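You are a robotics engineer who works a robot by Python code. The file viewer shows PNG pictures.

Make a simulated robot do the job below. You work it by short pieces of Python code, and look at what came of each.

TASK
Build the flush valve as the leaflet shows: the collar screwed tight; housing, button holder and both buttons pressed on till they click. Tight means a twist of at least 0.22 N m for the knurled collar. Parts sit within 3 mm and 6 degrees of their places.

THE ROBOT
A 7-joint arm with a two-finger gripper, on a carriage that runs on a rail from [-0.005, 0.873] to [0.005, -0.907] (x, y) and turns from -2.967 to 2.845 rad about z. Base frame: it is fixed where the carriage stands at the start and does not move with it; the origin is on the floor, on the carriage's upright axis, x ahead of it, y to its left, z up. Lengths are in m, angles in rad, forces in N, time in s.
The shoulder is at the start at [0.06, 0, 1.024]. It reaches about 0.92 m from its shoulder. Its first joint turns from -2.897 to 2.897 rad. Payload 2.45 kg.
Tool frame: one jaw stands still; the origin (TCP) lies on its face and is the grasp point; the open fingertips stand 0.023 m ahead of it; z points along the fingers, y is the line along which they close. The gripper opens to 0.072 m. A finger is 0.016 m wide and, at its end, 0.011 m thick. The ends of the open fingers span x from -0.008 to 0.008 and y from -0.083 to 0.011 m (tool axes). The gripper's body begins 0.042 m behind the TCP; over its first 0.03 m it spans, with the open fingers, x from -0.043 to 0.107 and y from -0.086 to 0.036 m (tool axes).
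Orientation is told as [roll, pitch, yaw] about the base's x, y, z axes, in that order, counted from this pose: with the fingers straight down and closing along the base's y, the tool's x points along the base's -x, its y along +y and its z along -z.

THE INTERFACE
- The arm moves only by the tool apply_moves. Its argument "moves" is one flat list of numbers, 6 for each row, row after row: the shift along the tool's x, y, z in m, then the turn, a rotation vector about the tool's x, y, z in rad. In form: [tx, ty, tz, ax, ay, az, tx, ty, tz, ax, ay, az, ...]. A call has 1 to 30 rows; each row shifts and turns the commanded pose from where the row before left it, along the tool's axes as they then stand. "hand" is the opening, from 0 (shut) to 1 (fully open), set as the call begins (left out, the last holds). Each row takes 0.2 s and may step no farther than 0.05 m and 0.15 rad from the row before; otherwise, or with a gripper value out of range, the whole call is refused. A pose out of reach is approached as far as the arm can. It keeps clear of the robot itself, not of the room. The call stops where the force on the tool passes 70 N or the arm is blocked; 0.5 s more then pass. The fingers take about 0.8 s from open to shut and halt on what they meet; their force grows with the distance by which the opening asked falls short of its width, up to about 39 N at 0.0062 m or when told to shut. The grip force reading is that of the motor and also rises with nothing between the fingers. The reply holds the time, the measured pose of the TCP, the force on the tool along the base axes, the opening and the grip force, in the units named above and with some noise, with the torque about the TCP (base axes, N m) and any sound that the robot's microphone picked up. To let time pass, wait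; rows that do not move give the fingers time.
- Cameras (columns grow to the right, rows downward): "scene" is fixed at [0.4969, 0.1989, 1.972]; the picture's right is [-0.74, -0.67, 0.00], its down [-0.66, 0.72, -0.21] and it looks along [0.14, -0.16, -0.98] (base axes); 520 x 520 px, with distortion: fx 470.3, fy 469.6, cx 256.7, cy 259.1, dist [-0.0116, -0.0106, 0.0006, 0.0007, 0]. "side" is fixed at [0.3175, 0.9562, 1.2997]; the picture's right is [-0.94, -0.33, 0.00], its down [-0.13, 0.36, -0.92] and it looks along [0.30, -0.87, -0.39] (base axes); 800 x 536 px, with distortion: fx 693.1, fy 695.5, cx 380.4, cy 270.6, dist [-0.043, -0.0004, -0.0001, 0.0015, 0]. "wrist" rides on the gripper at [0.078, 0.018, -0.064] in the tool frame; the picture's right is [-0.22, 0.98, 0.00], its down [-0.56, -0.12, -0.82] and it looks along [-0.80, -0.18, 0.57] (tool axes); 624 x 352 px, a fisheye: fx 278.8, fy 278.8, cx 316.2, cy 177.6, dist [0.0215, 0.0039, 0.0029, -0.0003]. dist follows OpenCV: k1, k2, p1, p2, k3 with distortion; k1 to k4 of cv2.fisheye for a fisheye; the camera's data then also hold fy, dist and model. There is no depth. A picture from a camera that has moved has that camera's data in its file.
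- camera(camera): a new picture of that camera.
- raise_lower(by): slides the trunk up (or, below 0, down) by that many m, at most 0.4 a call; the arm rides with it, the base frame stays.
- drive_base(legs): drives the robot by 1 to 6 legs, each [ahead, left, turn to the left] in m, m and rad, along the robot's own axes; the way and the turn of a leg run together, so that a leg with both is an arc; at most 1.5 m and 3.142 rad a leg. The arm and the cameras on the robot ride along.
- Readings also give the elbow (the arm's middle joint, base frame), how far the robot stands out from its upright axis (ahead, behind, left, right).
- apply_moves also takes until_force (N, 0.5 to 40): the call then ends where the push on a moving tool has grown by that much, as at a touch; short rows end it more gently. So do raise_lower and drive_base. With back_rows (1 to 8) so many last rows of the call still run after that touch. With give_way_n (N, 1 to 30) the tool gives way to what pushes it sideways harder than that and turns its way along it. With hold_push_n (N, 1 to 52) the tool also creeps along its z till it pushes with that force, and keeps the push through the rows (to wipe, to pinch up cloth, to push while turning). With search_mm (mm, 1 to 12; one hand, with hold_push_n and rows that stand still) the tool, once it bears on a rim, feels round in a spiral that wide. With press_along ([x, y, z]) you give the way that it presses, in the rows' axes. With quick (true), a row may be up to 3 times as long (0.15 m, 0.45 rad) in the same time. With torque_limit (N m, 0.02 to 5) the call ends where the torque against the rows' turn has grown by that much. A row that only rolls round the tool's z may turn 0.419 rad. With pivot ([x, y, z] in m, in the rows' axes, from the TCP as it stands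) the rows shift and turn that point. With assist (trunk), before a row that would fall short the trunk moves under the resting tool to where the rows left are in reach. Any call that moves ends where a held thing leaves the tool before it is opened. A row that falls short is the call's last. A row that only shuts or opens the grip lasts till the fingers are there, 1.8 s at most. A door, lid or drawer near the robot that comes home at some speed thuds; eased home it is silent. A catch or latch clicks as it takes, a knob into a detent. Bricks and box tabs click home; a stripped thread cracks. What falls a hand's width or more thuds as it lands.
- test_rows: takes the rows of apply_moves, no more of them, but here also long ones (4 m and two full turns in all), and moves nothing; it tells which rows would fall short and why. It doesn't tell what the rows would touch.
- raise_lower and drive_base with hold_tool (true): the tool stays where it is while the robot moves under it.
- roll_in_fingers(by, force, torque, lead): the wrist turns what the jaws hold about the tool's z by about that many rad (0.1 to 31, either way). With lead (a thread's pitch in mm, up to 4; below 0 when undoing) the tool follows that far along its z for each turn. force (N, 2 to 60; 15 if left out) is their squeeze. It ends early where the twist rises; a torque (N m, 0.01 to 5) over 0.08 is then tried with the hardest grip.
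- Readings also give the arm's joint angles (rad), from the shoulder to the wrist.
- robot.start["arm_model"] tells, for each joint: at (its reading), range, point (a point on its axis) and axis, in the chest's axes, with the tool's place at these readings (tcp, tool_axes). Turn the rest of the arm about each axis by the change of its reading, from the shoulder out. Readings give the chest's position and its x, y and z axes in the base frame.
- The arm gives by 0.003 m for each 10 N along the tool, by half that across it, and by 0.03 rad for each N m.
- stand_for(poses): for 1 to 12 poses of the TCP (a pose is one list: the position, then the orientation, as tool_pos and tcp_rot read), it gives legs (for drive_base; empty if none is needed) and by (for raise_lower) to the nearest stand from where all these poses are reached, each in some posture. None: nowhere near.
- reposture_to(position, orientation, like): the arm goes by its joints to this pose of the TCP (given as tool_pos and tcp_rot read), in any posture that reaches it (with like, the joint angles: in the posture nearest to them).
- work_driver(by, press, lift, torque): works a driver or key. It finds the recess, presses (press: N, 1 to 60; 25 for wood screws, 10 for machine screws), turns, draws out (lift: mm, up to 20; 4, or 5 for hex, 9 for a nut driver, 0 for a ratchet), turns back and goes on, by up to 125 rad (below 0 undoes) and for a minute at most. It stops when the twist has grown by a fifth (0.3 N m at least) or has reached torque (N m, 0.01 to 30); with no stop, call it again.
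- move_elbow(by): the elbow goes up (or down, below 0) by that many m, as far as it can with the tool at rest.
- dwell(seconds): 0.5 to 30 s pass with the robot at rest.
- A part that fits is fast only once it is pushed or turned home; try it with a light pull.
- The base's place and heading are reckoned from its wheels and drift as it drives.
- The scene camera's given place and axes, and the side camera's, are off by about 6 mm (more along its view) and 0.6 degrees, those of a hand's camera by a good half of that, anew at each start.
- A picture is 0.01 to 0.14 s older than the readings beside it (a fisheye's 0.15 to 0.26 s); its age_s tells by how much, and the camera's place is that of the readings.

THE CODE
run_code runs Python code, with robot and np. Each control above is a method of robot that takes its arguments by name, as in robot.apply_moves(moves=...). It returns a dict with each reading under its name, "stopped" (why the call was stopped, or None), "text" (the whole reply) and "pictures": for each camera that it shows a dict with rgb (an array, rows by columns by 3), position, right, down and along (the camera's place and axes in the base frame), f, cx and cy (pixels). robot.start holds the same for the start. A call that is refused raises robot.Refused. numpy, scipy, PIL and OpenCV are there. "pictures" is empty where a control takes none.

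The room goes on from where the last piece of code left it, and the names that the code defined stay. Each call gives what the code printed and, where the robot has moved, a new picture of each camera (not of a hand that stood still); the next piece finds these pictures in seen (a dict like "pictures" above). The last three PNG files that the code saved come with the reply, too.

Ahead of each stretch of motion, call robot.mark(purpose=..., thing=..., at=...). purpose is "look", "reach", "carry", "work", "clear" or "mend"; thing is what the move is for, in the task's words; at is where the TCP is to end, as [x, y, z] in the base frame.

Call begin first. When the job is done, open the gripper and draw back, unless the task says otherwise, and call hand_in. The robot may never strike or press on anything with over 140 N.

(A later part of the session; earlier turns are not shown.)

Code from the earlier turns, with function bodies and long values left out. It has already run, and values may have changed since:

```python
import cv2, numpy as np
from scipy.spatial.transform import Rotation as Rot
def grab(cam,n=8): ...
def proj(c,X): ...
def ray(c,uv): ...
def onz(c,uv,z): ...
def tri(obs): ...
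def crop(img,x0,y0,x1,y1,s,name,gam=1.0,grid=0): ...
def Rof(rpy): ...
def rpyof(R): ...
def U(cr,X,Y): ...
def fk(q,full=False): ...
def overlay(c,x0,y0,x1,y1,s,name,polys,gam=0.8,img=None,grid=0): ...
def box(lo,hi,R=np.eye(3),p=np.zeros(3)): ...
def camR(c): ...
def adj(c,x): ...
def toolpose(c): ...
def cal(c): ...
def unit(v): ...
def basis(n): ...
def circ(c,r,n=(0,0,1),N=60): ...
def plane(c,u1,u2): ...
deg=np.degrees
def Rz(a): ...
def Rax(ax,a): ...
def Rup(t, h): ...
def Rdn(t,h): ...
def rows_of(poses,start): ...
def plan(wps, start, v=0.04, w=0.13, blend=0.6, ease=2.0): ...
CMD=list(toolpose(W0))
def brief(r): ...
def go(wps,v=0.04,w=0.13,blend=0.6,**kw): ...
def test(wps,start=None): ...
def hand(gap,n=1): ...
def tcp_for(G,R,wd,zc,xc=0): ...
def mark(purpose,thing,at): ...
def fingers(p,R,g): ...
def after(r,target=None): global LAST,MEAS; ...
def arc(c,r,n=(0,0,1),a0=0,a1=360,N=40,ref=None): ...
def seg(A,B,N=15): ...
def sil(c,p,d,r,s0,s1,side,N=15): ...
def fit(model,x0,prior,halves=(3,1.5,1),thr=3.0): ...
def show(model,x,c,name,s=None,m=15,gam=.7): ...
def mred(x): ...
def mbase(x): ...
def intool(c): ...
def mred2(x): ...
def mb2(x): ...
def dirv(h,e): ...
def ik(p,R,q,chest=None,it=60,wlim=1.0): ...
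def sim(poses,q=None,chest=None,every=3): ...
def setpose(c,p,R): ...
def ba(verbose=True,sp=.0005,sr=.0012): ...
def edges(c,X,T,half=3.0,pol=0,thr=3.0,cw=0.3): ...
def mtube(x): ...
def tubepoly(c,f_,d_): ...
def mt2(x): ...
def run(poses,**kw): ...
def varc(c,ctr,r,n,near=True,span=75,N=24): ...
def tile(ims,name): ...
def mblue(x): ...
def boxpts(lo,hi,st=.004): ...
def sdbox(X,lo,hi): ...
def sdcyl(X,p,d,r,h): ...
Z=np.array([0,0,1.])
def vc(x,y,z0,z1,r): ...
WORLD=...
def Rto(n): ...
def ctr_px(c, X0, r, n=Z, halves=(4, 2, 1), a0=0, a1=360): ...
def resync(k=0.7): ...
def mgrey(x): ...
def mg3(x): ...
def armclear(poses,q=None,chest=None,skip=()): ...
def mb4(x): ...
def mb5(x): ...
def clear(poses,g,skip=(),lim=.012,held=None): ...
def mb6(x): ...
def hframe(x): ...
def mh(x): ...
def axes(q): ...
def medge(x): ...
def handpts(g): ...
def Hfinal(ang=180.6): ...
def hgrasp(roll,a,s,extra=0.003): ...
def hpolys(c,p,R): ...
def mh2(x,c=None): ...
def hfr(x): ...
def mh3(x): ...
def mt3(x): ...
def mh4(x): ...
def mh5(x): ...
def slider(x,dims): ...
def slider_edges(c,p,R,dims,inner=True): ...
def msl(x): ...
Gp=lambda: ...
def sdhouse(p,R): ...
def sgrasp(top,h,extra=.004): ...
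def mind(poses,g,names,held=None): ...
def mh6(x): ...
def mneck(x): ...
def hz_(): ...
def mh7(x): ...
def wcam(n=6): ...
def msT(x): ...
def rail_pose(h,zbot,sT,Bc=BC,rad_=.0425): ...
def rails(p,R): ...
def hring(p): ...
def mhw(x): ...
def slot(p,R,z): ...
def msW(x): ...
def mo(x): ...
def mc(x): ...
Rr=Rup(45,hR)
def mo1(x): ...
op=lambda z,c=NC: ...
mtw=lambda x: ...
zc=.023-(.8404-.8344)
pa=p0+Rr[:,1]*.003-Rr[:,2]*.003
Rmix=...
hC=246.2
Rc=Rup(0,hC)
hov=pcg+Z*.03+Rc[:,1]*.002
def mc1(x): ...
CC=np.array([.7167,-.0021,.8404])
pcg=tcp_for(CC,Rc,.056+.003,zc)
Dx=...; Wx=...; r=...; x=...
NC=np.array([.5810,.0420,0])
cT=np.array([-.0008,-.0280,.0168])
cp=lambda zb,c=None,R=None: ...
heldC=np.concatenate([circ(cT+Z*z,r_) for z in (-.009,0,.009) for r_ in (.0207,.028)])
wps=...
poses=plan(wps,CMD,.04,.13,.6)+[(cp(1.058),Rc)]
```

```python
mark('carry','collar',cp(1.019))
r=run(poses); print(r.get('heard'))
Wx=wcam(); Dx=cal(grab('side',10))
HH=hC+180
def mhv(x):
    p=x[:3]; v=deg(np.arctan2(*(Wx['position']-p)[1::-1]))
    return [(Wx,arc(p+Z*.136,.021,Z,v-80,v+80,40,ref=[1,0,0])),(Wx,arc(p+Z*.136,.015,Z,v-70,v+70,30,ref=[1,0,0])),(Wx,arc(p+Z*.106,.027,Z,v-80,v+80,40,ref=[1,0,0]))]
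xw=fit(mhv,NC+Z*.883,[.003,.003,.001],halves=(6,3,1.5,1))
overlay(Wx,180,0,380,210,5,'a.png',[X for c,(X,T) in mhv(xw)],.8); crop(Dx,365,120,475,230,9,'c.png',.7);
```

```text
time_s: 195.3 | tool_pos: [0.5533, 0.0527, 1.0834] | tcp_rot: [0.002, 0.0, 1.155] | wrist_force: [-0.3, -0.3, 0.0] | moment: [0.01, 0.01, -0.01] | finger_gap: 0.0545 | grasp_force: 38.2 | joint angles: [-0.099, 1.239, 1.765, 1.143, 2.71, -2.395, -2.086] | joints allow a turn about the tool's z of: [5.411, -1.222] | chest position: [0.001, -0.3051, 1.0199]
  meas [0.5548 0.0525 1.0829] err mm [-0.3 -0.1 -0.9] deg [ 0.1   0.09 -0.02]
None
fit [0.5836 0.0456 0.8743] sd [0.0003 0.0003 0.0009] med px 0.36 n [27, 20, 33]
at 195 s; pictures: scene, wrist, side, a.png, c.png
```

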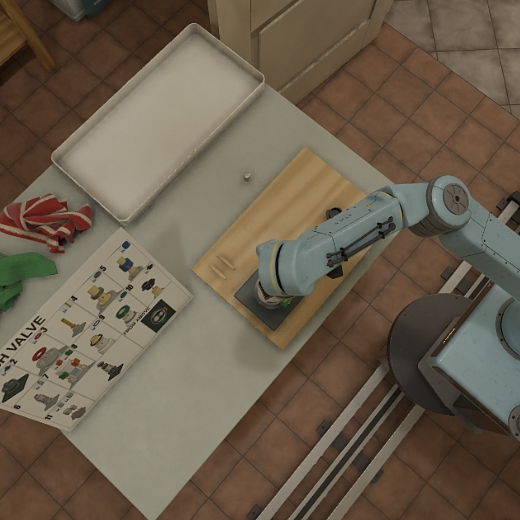

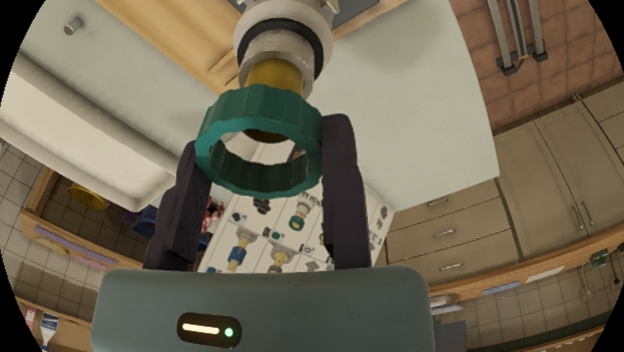

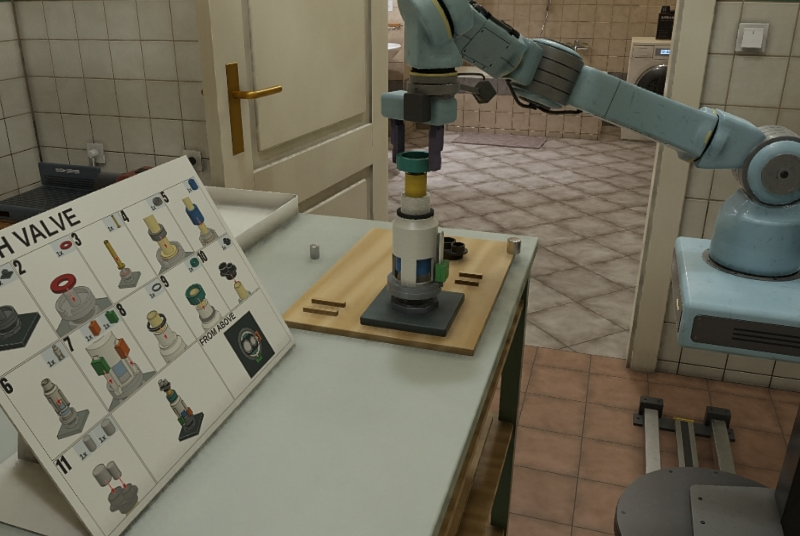

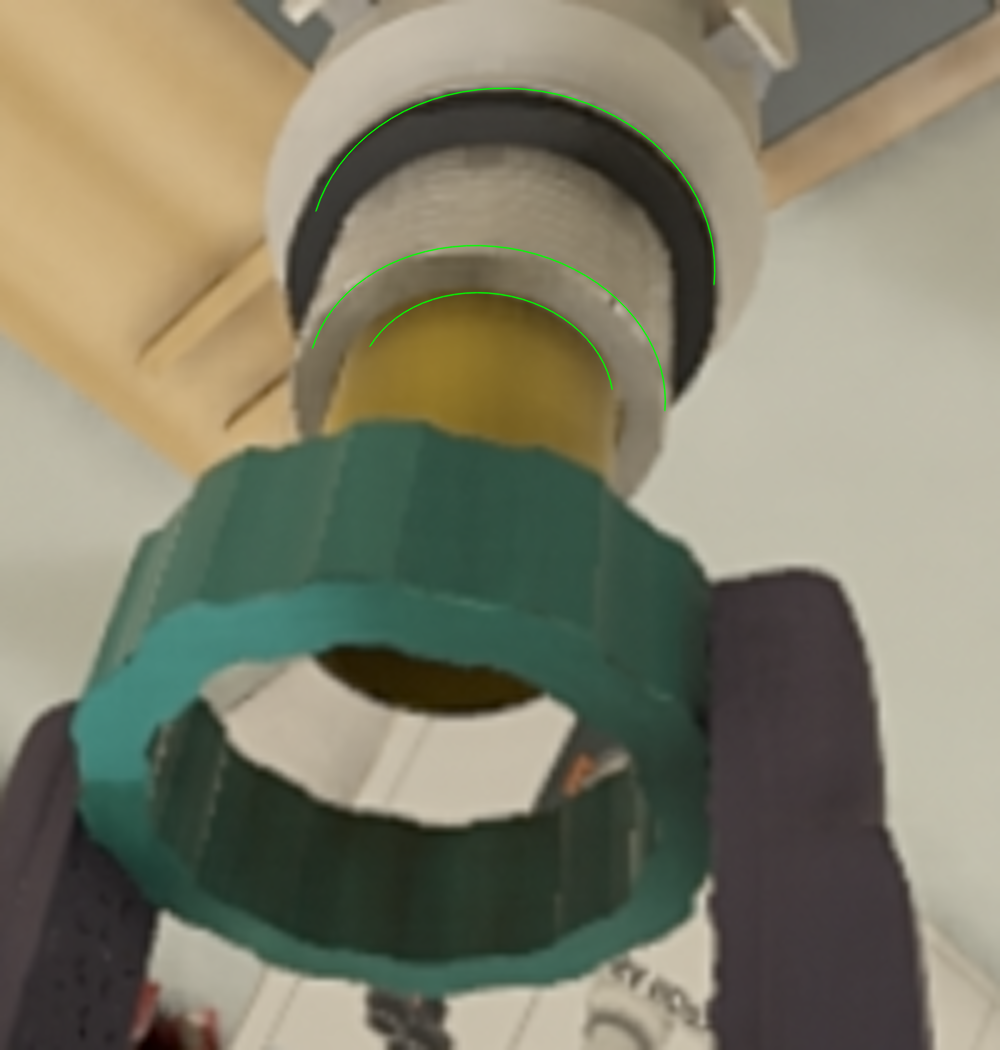

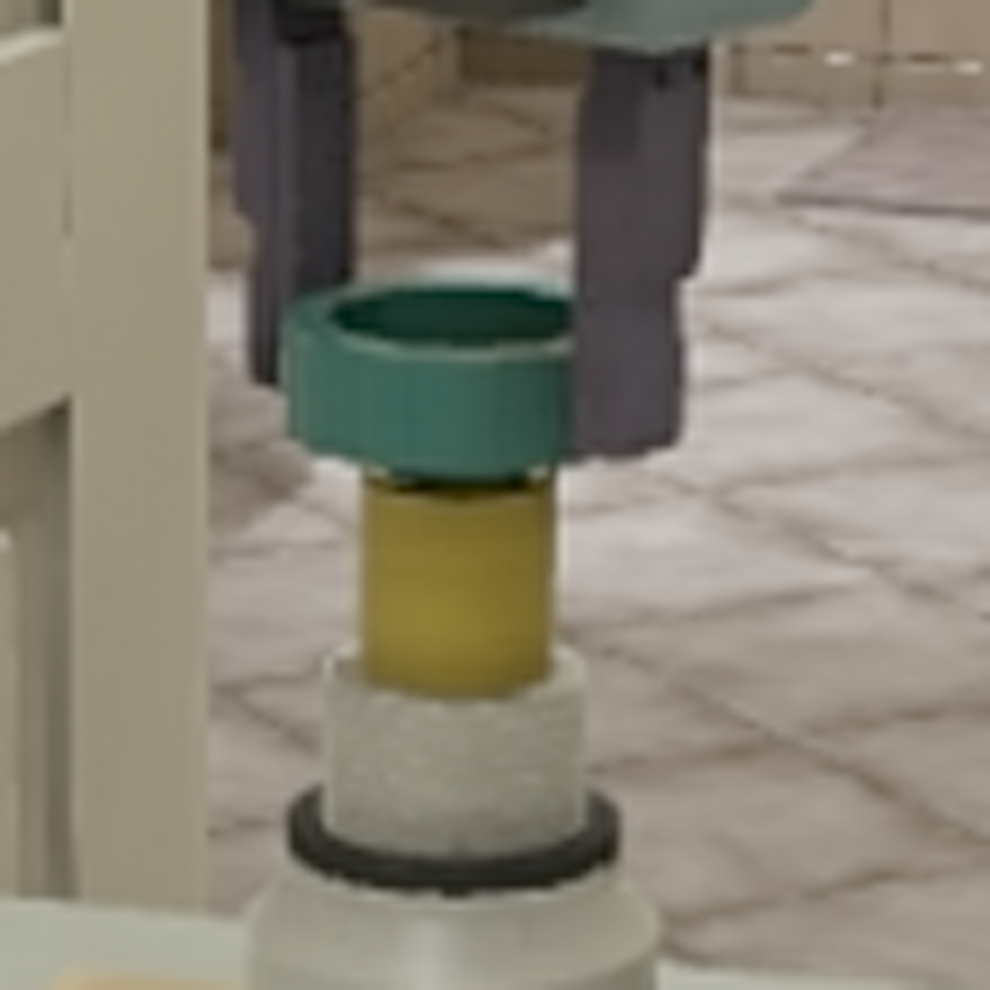

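```python
def mhv2(x): return mhv([x[0],x[1],.883]+np.zeros(3))
xw=fit(mhv2,NC[:2],[.003,.003],halves=(6,3,1.5,1))
if np.linalg.norm(xw-NC[:2])<.003:
    NC=np.r_[(xw+NC[:2])/2,0]
    r=run(plan([(cp(1.0235),Rc)],CMD,.015,.13,.5)+[(cp(1.0235),Rc)]); print(r.get('heard'))
    Wx=wcam(10); Dx=cal(grab('side',14))
    x=fit(mc1,CMD[0]+Rc@cT,[.003,.003,.001],halves=(3,2)); print(Rc.T@(x-CMD[0]))
    def mtv(x):
        return [(Wx,arc(x,.0122)),(Wx,sil(Wx,x,Z,.015,-.012,-.003,1)),(Wx,sil(Wx,x,Z,.015,-.012,-.003,-1))]
    xt=fit(mtv,NC+Z*1.0514,[.003,.003,.002],halves=(6,3,1.5,1))
    overlay(Wx,180,20,380,220,5,'a.png',[X for c,(X,T) in mtv(xt)]+[circ(xt-Z*.0624,.027),circ(xt-Z*.0754,.0333)],.8); crop(Dx,365,140,475,250,9,'c.png',.7);
```

```text
fit [0.5811 0.0428] sd [0.0001 0.    ] med px 0.24 n [30, 14, 40]
time_s: 196.6 | tool_pos: [0.5543, 0.0528, 1.0484] | tcp_rot: [0.002, 0.0, 1.155] | wrist_force: [0.3, -0.3, -0.4] | moment: [-0.02, -0.01, 0.0] | finger_gap: 0.0545 | grasp_force: 39.0 | joint angles: [-0.082, 1.3, 1.768, 1.211, 2.628, -2.337, -2.091] | joints allow a turn about the tool's z of: [5.585, -1.222] | chest position: [0.001, -0.3051, 1.0199]
  meas [0.5558 0.0537 1.0482] err mm [ 0.7  0.8 -1.1] deg [ 0.08  0.01 -0.07]
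None
fit [0.5812 0.0425 1.0328] sd [0.0001 0.0001 0.0001] med px 0.75 n [24, 23, 60, 29]
[-0.00093066 -0.02808083  0.01650327]
fit [0.5789 0.0398 1.0538] sd [0.0001 0.0001 0.0001] med px 0.16 n [38, 15, 15]
at 197 s; pictures: scene, wrist, side, a.png, c.png
```

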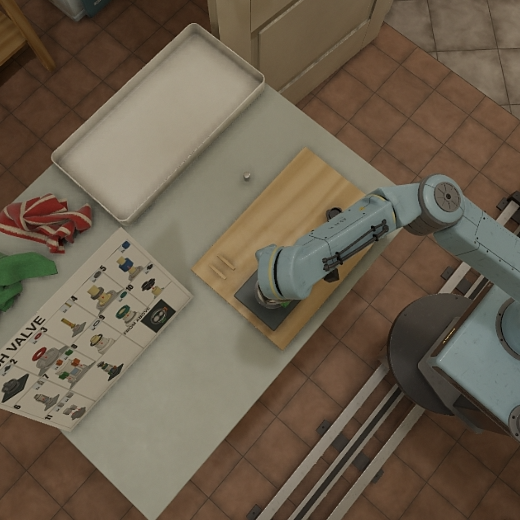

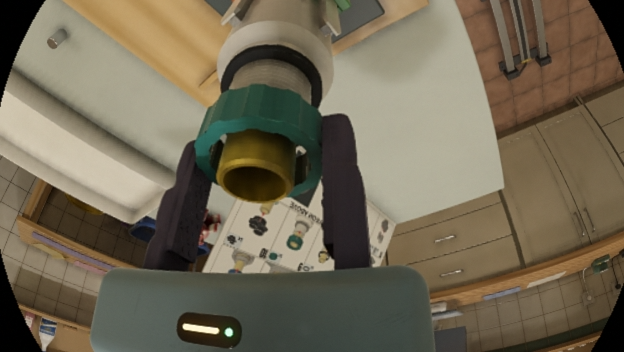

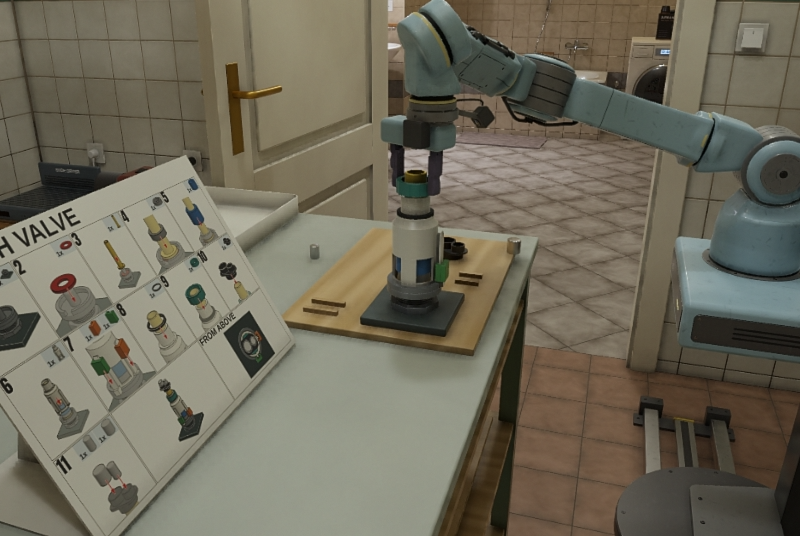

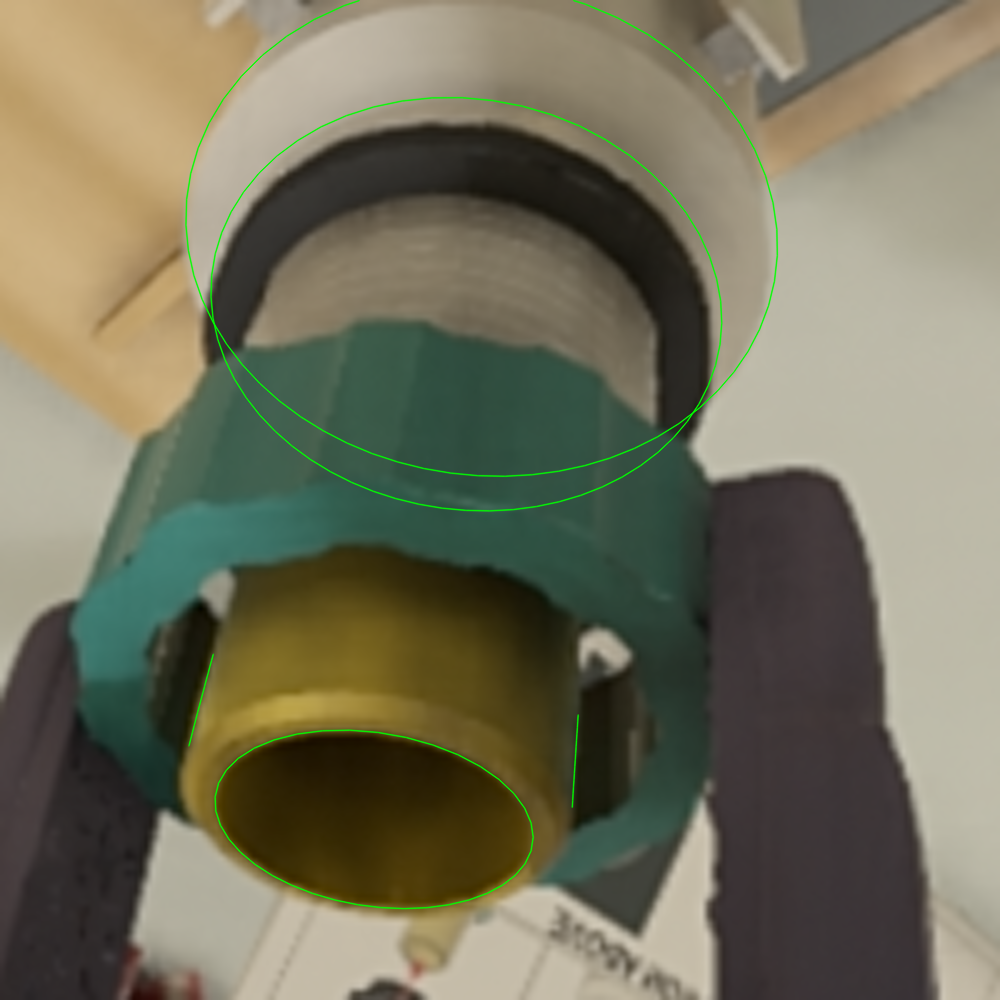

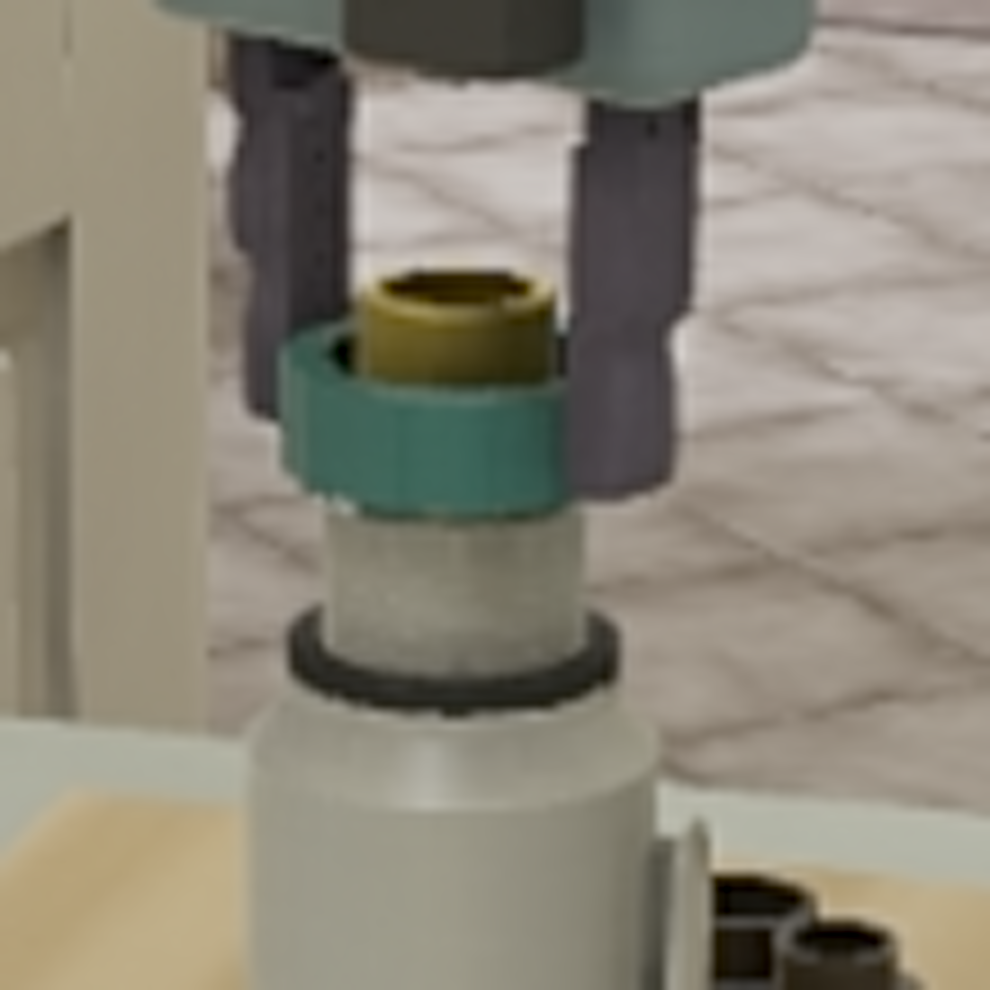

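```python
def mj(x):
    p=x[:3]; t=p+Z*.1684; v=deg(np.arctan2(*(Wx['position']-p)[1::-1]))
    return [(Wx,arc(t,x[3])),(Wx,sil(Wx,t,Z,x[4],-.012,-.003,1)),(Wx,sil(Wx,t,Z,x[4],-.012,-.003,-1)),(Wx,arc(p+Z*.093,x[5],Z,v-100,v+100,60,ref=[1,0,0]))]
xj=fit(mj,[.5808,.0415,.8838,.0125,.0153,.0333],[.003,.003,.002,.0004,.0004,.0003],halves=(4,2,1)); show(mj,xj,Wx,'a.png')
def mcd(x):
    q=x[:3]; return [(Dx,sil(Dx,q,Z,.028,-.007,.007,-1)),(Dx,arc(q-Z*.009,.0274,Z,30,135,30,ref=[1,0,0])),(Dx,arc(q+Z*.009,.0212,Z,30,135,30,ref=[1,0,0]))]
xd=fit(mcd,[.5805,.0415,1.0318],[.001,.001,.002],halves=(2,1)); show(mcd,xd,Dx,'b.png')
def mnd(x):
    p=np.r_[x[0],.0413,.883]; return [(Dx,sil(Dx,p,Z,x[1],.114,.13,s_)) for s_ in (1,-1)]+[(Dx,sil(Dx,p,Z,x[2],.161,.166,s_,5)) for s_ in (1,-1)]
xn=fit(mnd,[.58,.021,.015],[.002,.001,.001],halves=(2,1)); print((xd[:2]-[xn[0],.0413])@Dx['right'][:2])
```

```text
fit [0.582  0.0422 0.8829 0.0126 0.0157 0.0339] sd [0.0002 0.0001 0.0001 0.     0.     0.0001] med px 0.14 n [39, 15, 15, 58]
a.png (201, 5, 4)
fit [0.5797 0.0413 1.0316] sd [0.0004 0.001  0.0003] med px 0.09 n [15, 12, 30]
b.png (380, 164, 12)
fit [0.5799 0.0207 0.0155] sd [0.0001 0.0001 0.0002] med px 0.13 n [15, 12, 4, 4]
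0.00021250676873416414
at 197 s; pictures: a.png, b.png
```

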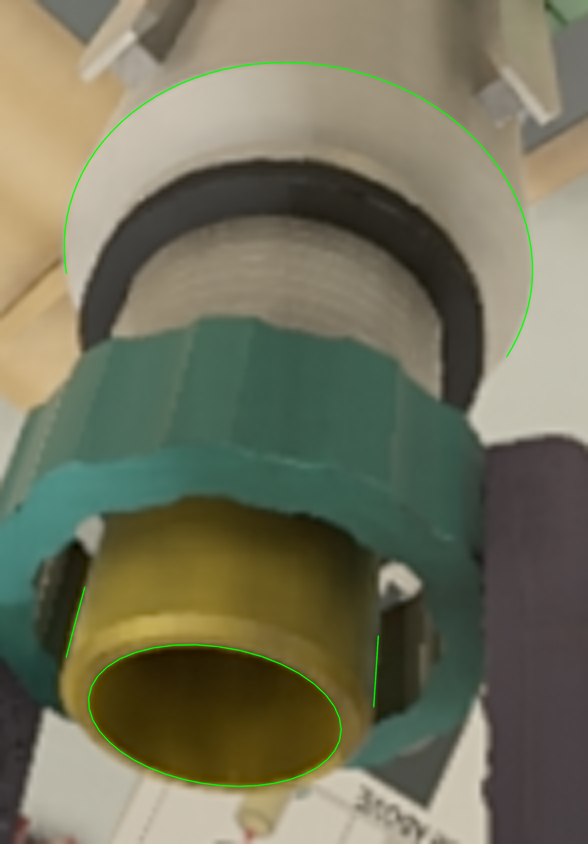

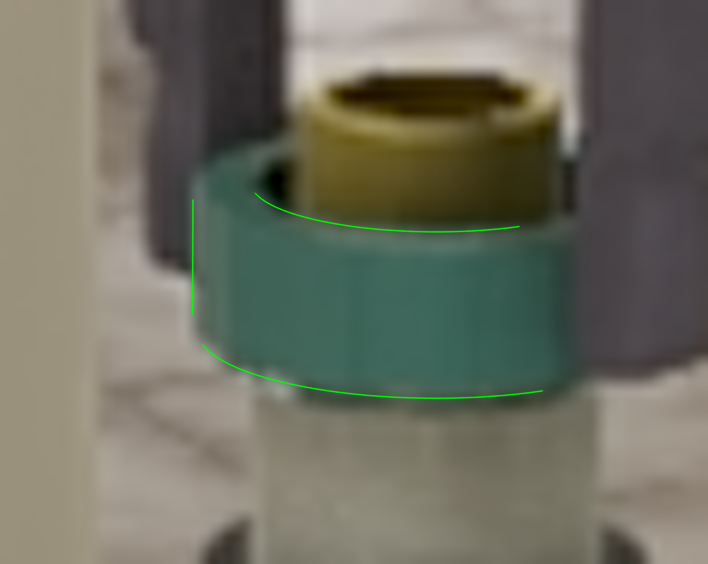

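```python
NC=NC+[.0003,-.0006,0]
zs=[1.022,1.0208,1.0198,1.0188,1.0178,1.0165,1.015,1.013,1.011,1.009,1.007,1.005,1.003,1.001,.999,.997,.9955,.994]
r=run([(cp(z),Rc) for z in zs],until_force=3); print(r.get('heard'),'collar bottom',(MEAS[0]+MEAS[1]@cT)[2]-.009)
Wx=wcam(10); Dx=cal(grab('side',14)); crop(Dx,365,140,475,250,9,'c.png',.7)
xj=fit(mj,xj,[.003,.003,.002,.00005,.00005,.00005],halves=(4,2,1)); print(CMD[0]+Rc@cT)
```

```text
time_s: 200.0 | tool_pos: [0.5556, 0.0531, 1.0301] | tcp_rot: [0.002, 0.0, 1.155] | wrist_force: [-0.6, 0.8, 0.0] | moment: [0.03, 0.0, 0.02] | finger_gap: 0.0545 | grasp_force: 38.5 | joint angles: [-0.072, 1.344, 1.785, 1.246, 2.587, -2.33, -2.077] | joints allow a turn about the tool's z of: [5.585, -1.222] | chest position: [0.001, -0.3051, 1.0201] | stopped in row 14: the force on the tool changed by as much as was asked; the commanded pose now lies on the row's line, as far along as the tool got
  meas [0.5551 0.0542 1.0294] err mm [-0.3  1.8  9.6] deg [ 0.    0.15 -0.01]
  STOP: stopped in row 14: the force on the tool changed by as much as was asked; the commanded pose now lies on the row's line, as far along as the tool got [0.5551 0.0542 1.0294]
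  CMD [0.5554 0.0524 1.0297]
None collar bottom 1.0035119021795686
fit [0.5818 0.0419 0.8835 0.0131 0.0169 0.0336] sd [0.0001 0.0001 0.0001 0.0001 0.0001 0.0001] med px 0.17 n [26, 15, 9, 55]
[0.5813721  0.04180952 1.01295   ]
at 200 s; pictures: scene, wrist, side, c.png
```

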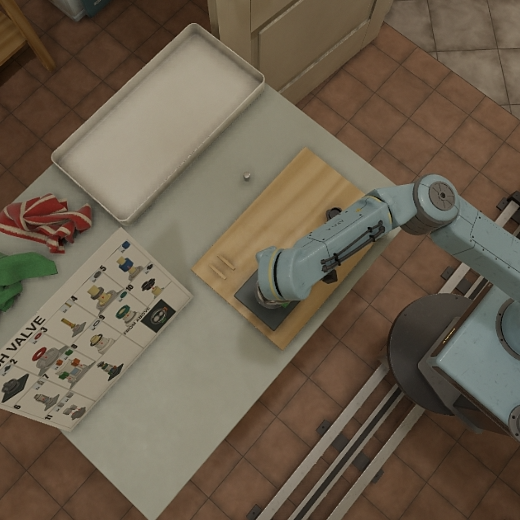

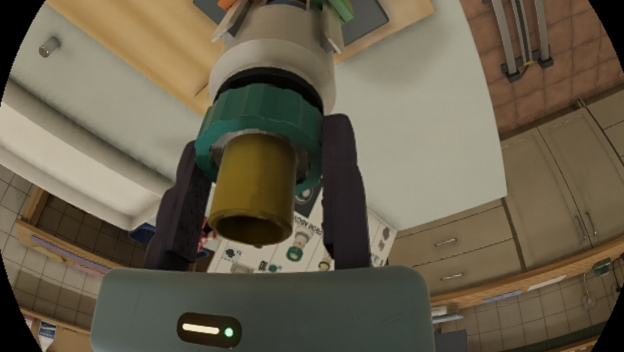

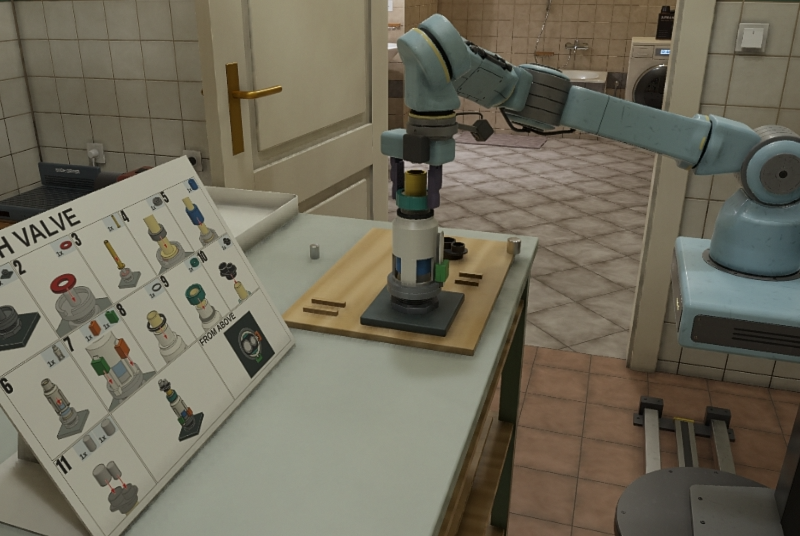

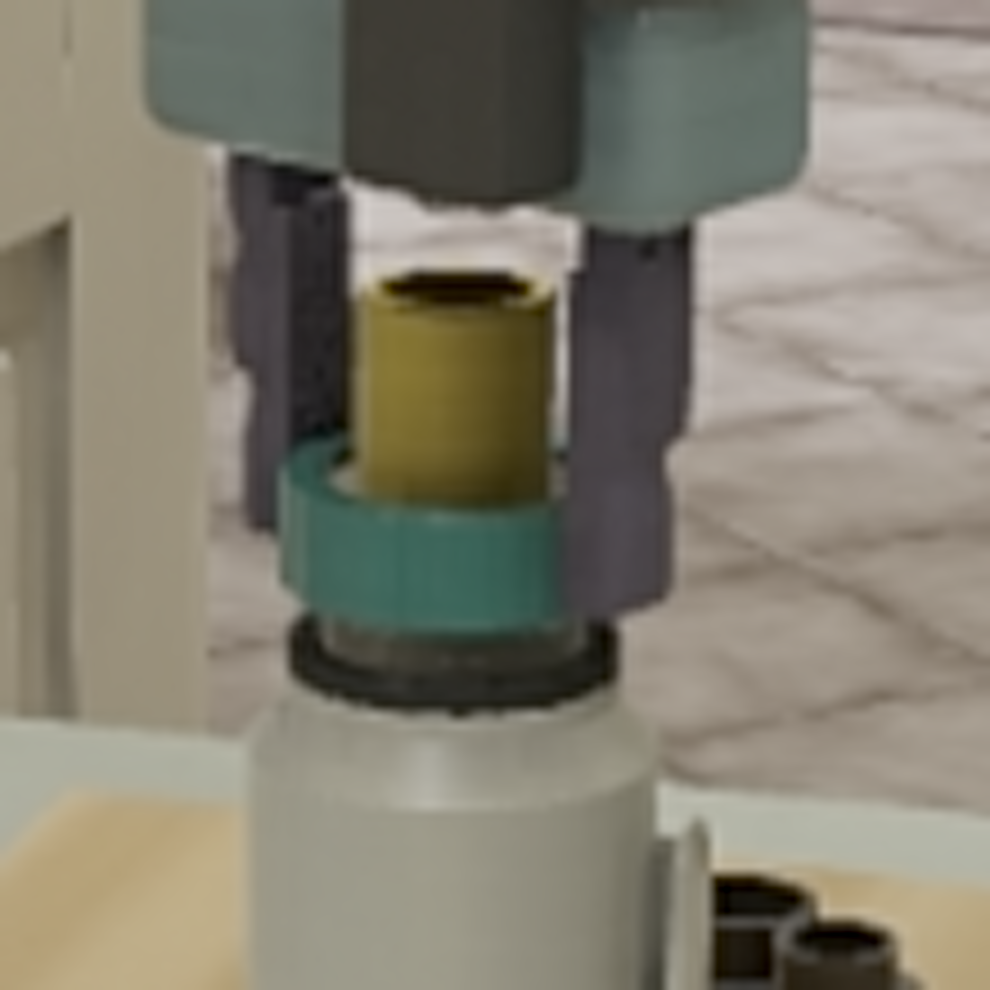

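```python
cP=np.array([-.0007,-.0276,.0168])
AX=CMD[0]+CMD[1]@cP; HD=hC; ZB=AX[2]-.009
def helix(h0,h1,z0,z1,step=8.2,ease=True,c0=None,c1=None):
    c0=AX if c0 is None else c0; c1=c0 if c1 is None else c1
    n=int(np.ceil(abs(h1-h0)/step))+(1 if ease else 0); w=np.ones(n)
    if ease: w[0]=w[-1]=.5
    t=np.cumsum(w)/w.sum(); o=[]
    for a in t:
        R=Rup(0,h0+a*(h1-h0)); c=c0+a*(c1-c0); o.append((np.r_[c[:2],z0+a*(z1-z0)+.009]-R@cP,R))
    return o
def rep(r):
    F=np.array(r.get('mean force',r['wrist_force'])); M=np.array(r['moment'])+np.cross(-CMD[1]@cP,F)
    print('>> heard',r.get('heard'),'F',F,'M axis',M.round(2),'bottom',round((MEAS[0]+MEAS[1]@cP)[2]-.009,4),round(r['tool_pos'][2]-.0258,4),'centre',(MEAS[0]+MEAS[1]@cP)[:2].round(4),'heading',round(deg(np.arctan2(MEAS[1][1,0],MEAS[1][0,0])),1))
poses=helix(HD,HD-100,ZB-.0014,ZB-.0022)
mark('work','collar',poses[-1][0])
r=run(poses+[poses[-1]],torque_limit=.35); rep(r); HD-=100; ZB-=.0022
```

```text
time_s: 203.2 | tool_pos: [0.5948, 0.0641, 1.0285] | tcp_rot: [-0.001, 0.0, -0.591] | wrist_force: [-2.5, -2.4, 4.6] | moment: [-0.03, -0.02, 0.02] | finger_gap: 0.0545 | grasp_force: 39.1 | joint angles: [-0.164, 1.127, 1.295, 1.012, 2.716, -1.939, -0.806] | joints allow a turn about the tool's z of: [3.84, -2.793] | chest position: [0.0021, -0.3067, 1.02]
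  meas [0.5948 0.0642 1.029 ] err mm [-0.9 -1.   1.5] deg [-0.   -0.04 -0.25]
>> heard None F [-2.5 -2.4  4.6] M axis [ 0.12 -0.13  0.04] bottom 1.0032 1.0027 centre [0.5799 0.041 ] heading 146.0
at 203 s; pictures: scene, wrist, side
```

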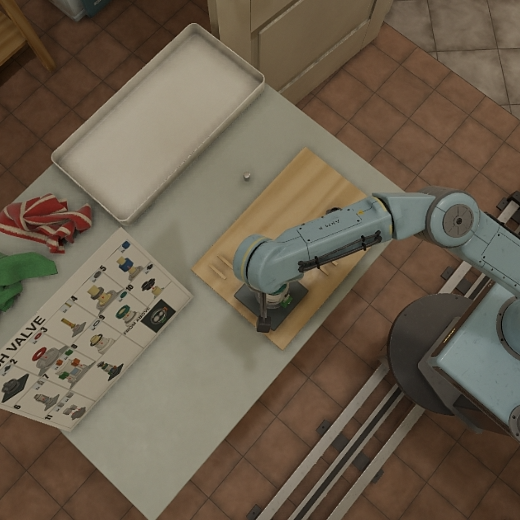

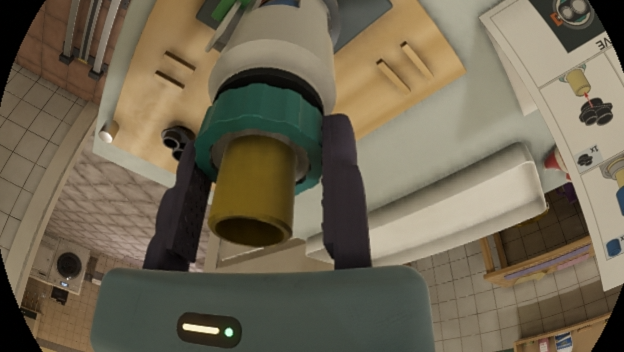

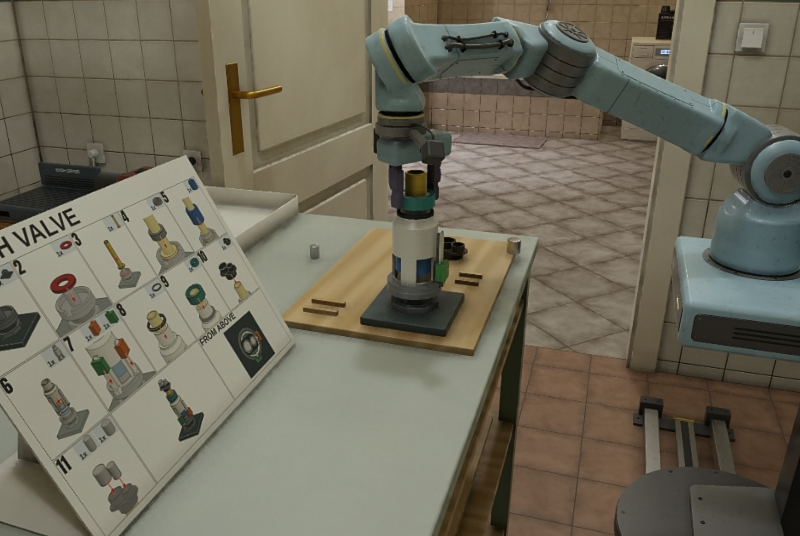

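```python
cP=np.array([-.0004,-.0272,.0168]); AX=AX+[-.0005,-.0001,0]
poses=helix(HD,HD-200,ZB,ZB-.0016)
mark('work','collar',poses[-1][0])
r=run(poses+[poses[-1]],torque_limit=.35); rep(r); HD-=200; ZB-=.0016
Wx=wcam(10); Dx=cal(grab('side',14)); crop(Dx,365,140,475,250,9,'c.png',.7)
x=fit(mc1,CMD[0]+CMD[1]@cT,[.003,.003,.001],halves=(3,2)); print(CMD[1].T@(x-CMD[0]))
```

```text
time_s: 208.8 | tool_pos: [0.5578, 0.0254, 1.0274] | tcp_rot: [-0.006, -0.006, 2.2] | wrist_force: [-0.2, 0.7, 6.6] | moment: [-0.1, 0.05, 0.04] | finger_gap: 0.0545 | grasp_force: 38.5 | joint angles: [-0.073, 0.904, 1.045, 1.319, 2.843, -1.592, 2.52] | joints allow a turn about the tool's z of: [0.524, -6.283] | chest position: [0.0006, -0.3067, 1.0207] | heard: pop
  meas [0.5586 0.0253 1.0271] err mm [-0.2 -0.1  1.2] deg [ 0.27 -0.08 -0.17]
>> heard pop F [-0.2  0.7  6.6] M axis [-0.22  0.19  0.02] bottom 1.0014 1.0016 centre [0.5803 0.0417] heading -54.0
fit [0.5807 0.0439 1.0079] sd [0.     0.0001 0.0001] med px 0.39 n [7, 24, 63, 21]
[-0.00196354 -0.02863828  0.01808188]
at 209 s; pictures: scene, wrist, side, c.png
```

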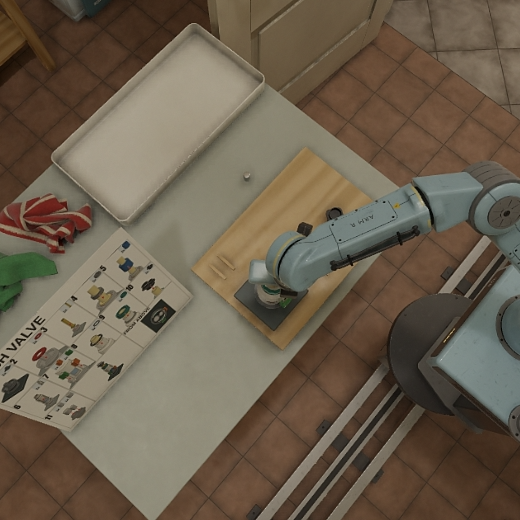

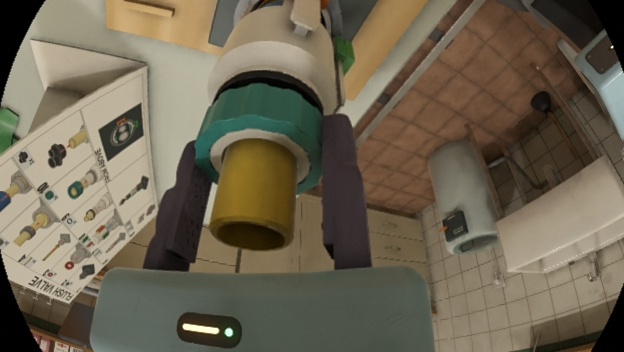

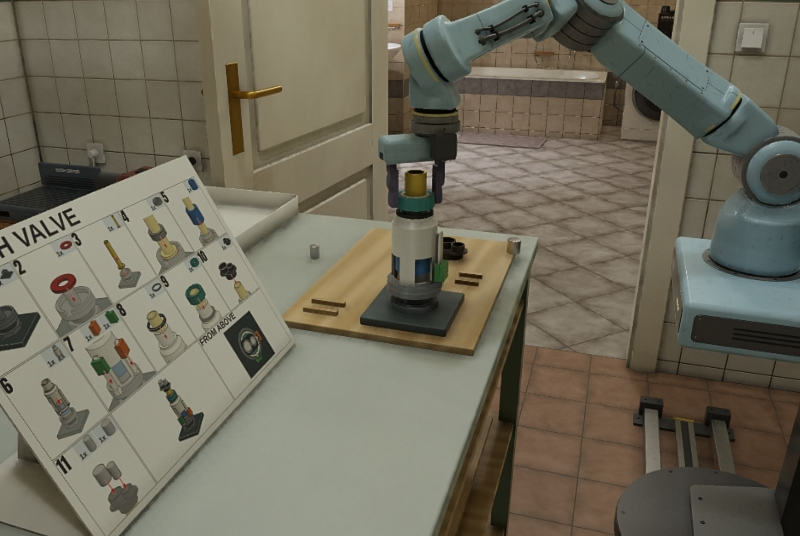

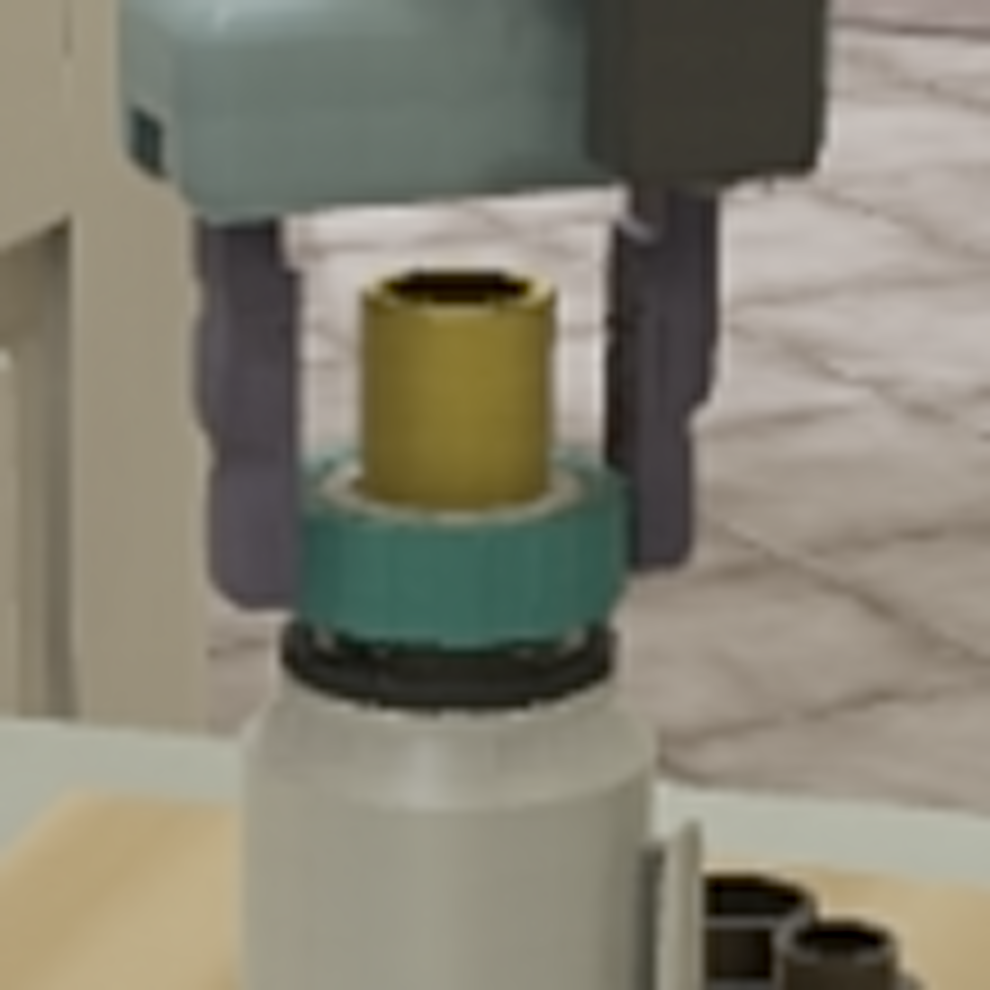

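```python
def runp(poses,piv,**kw):
    rows=[]; p,R=CMD
    for p2,R2 in poses:
        d=R.T@((p2+R2@piv)-(p+R@piv)); w=Rot.from_matrix(R.T@R2).as_rotvec(); row=np.r_[d,w]; row[np.abs(row)<1e-7]=0; rows+=[float(a) for a in row]; p,R=p2,R2
    return after(robot.apply_moves(moves=rows,pivot=[float(a) for a in piv],**kw),poses[-1])
def cpose(h,zb,off=0):
    R=Rup(0,h); return np.r_[AX[:2],zb+.009]-R@(cP-[0,off,0]),R
def prof(total,step):
    head=[6,14] if step>15 else [6]; n=int(np.ceil((abs(total)-2*sum(head))/step)); mid=(abs(total)-2*sum(head))/n
    return np.cumsum(head+[mid]*n+head[::-1])/abs(total)
def back(h0,h1,zb):
    off=.0045; t=prof(h1-h0,23.5)
    poses=[cpose(h0,zb,off*.6)]+[cpose(h0+a*(h1-h0),zb,off) for a in t[:-1]]+[cpose(h1,zb,off*.5),cpose(h1,zb,0.0002)]
    r=hand(.0645); print('>> heard',r.get('heard'))
    r=runp(poses,cP-[0,off,0]); print('>> heard',r.get('heard')); return r
zn=ZB+.0019   # neutral height in the commanded frame
mark('work','collar',cpose(246.2,zn)[0])
r=back(HD,246.2,zn); HD=246.2; ZB=zn
if not r['stopped']:
    r=hand(0); rep(r)
    Wx=wcam(10); x=fit(mc1,CMD[0]+CMD[1]@cT,[.003,.003,.001],halves=(3,2)); print(CMD[1].T@(x-CMD[0]))
    Dx=cal(grab('side',14)); crop(Dx,365,140,475,250,9,'c.png',.7)
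```

```text
time_s: 209.7 | tool_pos: [0.5573, 0.0252, 1.0279] | tcp_rot: [-0.004, -0.006, 2.2] | wrist_force: [0.0, -0.5, 1.6] | mean force: [-0.46, 0.04, 0.15] | moment: [-0.02, 0.01, 0.0] | finger_gap: 0.0643 | grasp_force: 0.0 | joint angles: [-0.073, 0.902, 1.044, 1.321, 2.847, -1.595, 2.52] | joints allow a turn about the tool's z of: [0.524, -6.283] | chest position: [0.0007, -0.3068, 1.0207]
  meas [0.5586 0.0252 1.0273] err mm [-0.1 -0.2  1.3] deg [ 0.21  0.01 -0.14]
>> heard None
Traceback (most recent call last):
  File "code124", line 18, in <module>
    r=back(HD,246.2,zn); HD=246.2; ZB=zn
  File "code124", line 15, in back
    r=runp(poses,cP-[0,off,0]); print('>> heard',r.get('heard')); return r
  File "code124", line 5, in runp
    return after(robot.apply_moves(moves=rows,pivot=[float(a) for a in piv],**kw),poses[-1])
                 ~~~~~~~~~~~~~~~~~^^^^^^^^^^^^^^^^^^^^^^^^^^^^^^^^^^^^^^^^^^^^^^^
Refused: row 3 steps farther than a row can; nothing moved
at 210 s; pictures: scene, wrist, side
```

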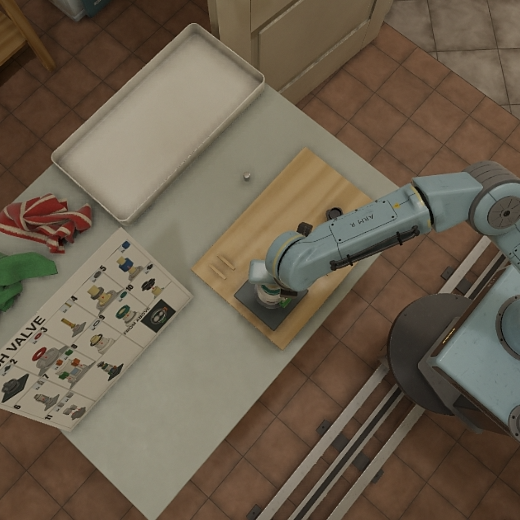

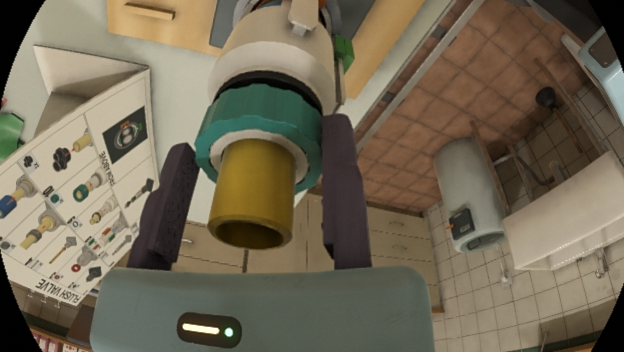

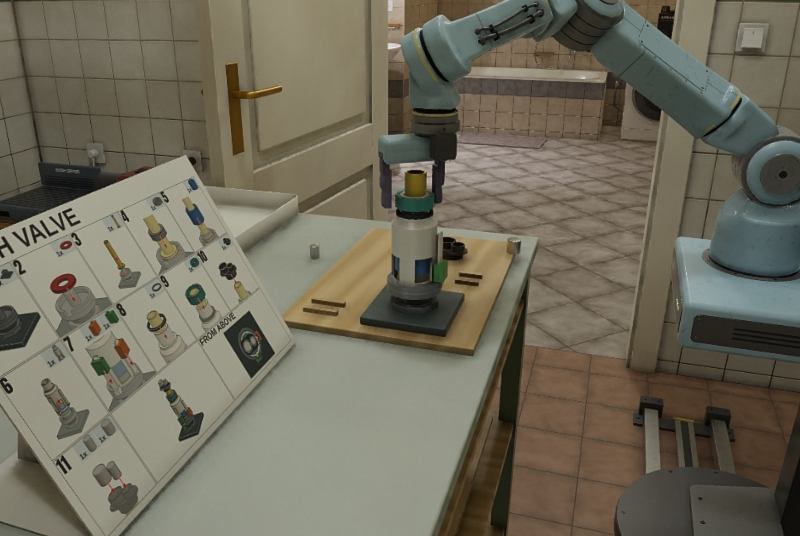

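```python
def eased(n):
    w=np.ones(n); w[[0,-1]]=.3; w[[1,-2]]=.7; return np.cumsum(w)/w.sum()
def back(h0,h1,z0,z1,gap=.0645):
    off=(gap-.0545)/2; t=eased(27)
    poses=[cpose(h0,z0,off*.6)]+[cpose(h0+a*(h1-h0),z0+a*(z1-z0),off) for a in t[:-1]]+[cpose(h1,z1,off*.6),cpose(h1,z1,0.0005),cpose(h1,z1,0.0003)]
    r=run(poses,quick=True); print('>> heard',r.get('heard')); return r
zn=ZB+.001
mark('work','collar',cpose(276.2,zn)[0])
r=back(HD,276.2,ZB,zn); HD=276.2; ZB=zn; rep(r)
Wx=wcam(10); x=fit(mc1,CMD[0]+CMD[1]@cT,[.003,.003,.001],halves=(3,2)); print(CMD[1].T@(x-CMD[0])); show(mc1,x,Wx,'a.png')
if not r['stopped']:
    r=hand(0); rep(r)
    Dx=cal(grab('side',14)); crop(Dx,365,140,475,250,9,'c.png',.7)
```

```text
time_s: 216.2 | tool_pos: [0.5528, 0.0387, 1.0252] | tcp_rot: [-0.003, 0.001, 1.679] | wrist_force: [-0.3, 0.3, 0.3] | moment: [0.0, 0.05, -0.01] | finger_gap: 0.0643 | grasp_force: 0.1 | joint angles: [-0.038, 1.396, 1.855, 1.311, 2.594, -2.417, -2.513] | joints allow a turn about the tool's z of: [6.109, -0.873] | chest position: [0.0011, -0.3066, 1.021] | heard: snap
  meas [0.5535 0.0384 1.0228] err mm [ 0.3  0.  -4.1] deg [-0.06  0.01 -0.01]
>> heard snap
>> heard snap F [-0.3  0.3  0.3] M axis [-0.01  0.05 -0.02] bottom 0.997 0.9994 centre [0.5805 0.0417] heading -83.8
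fit [0.5811 0.042  1.0109] sd [0.0001 0.0001 0.0002] med px 0.44 n [2, 7, 16, 27]
[-0.00051995 -0.02811672  0.01608358]
a.png (185, 69, 6)
time_s: 217.3 | tool_pos: [0.5529, 0.0388, 1.0252] | tcp_rot: [-0.003, 0.001, 1.679] | wrist_force: [-0.1, 0.7, 0.5] | mean force: [0.12, 0.12, -0.2] | moment: [0.01, -0.02, 0.01] | finger_gap: 0.0542 | grasp_force: 38.6 | joint angles: [-0.038, 1.396, 1.855, 1.311, 2.594, -2.417, -2.515] | joints allow a turn about the tool's z of: [6.109, -0.873] | chest position: [0.001, -0.3066, 1.021] | heard: pop
  meas [0.5537 0.0384 1.0228] err mm [ 0.5  0.  -4.1] deg [-0.07 -0.02  0.  ]
>> heard pop F [ 0.12  0.12 -0.2 ] M axis [ 0.01 -0.02  0.01] bottom 0.997 0.9994 centre [0.5807 0.0417] heading -83.8
at 217 s; pictures: scene, wrist, side, a.png, c.png
```

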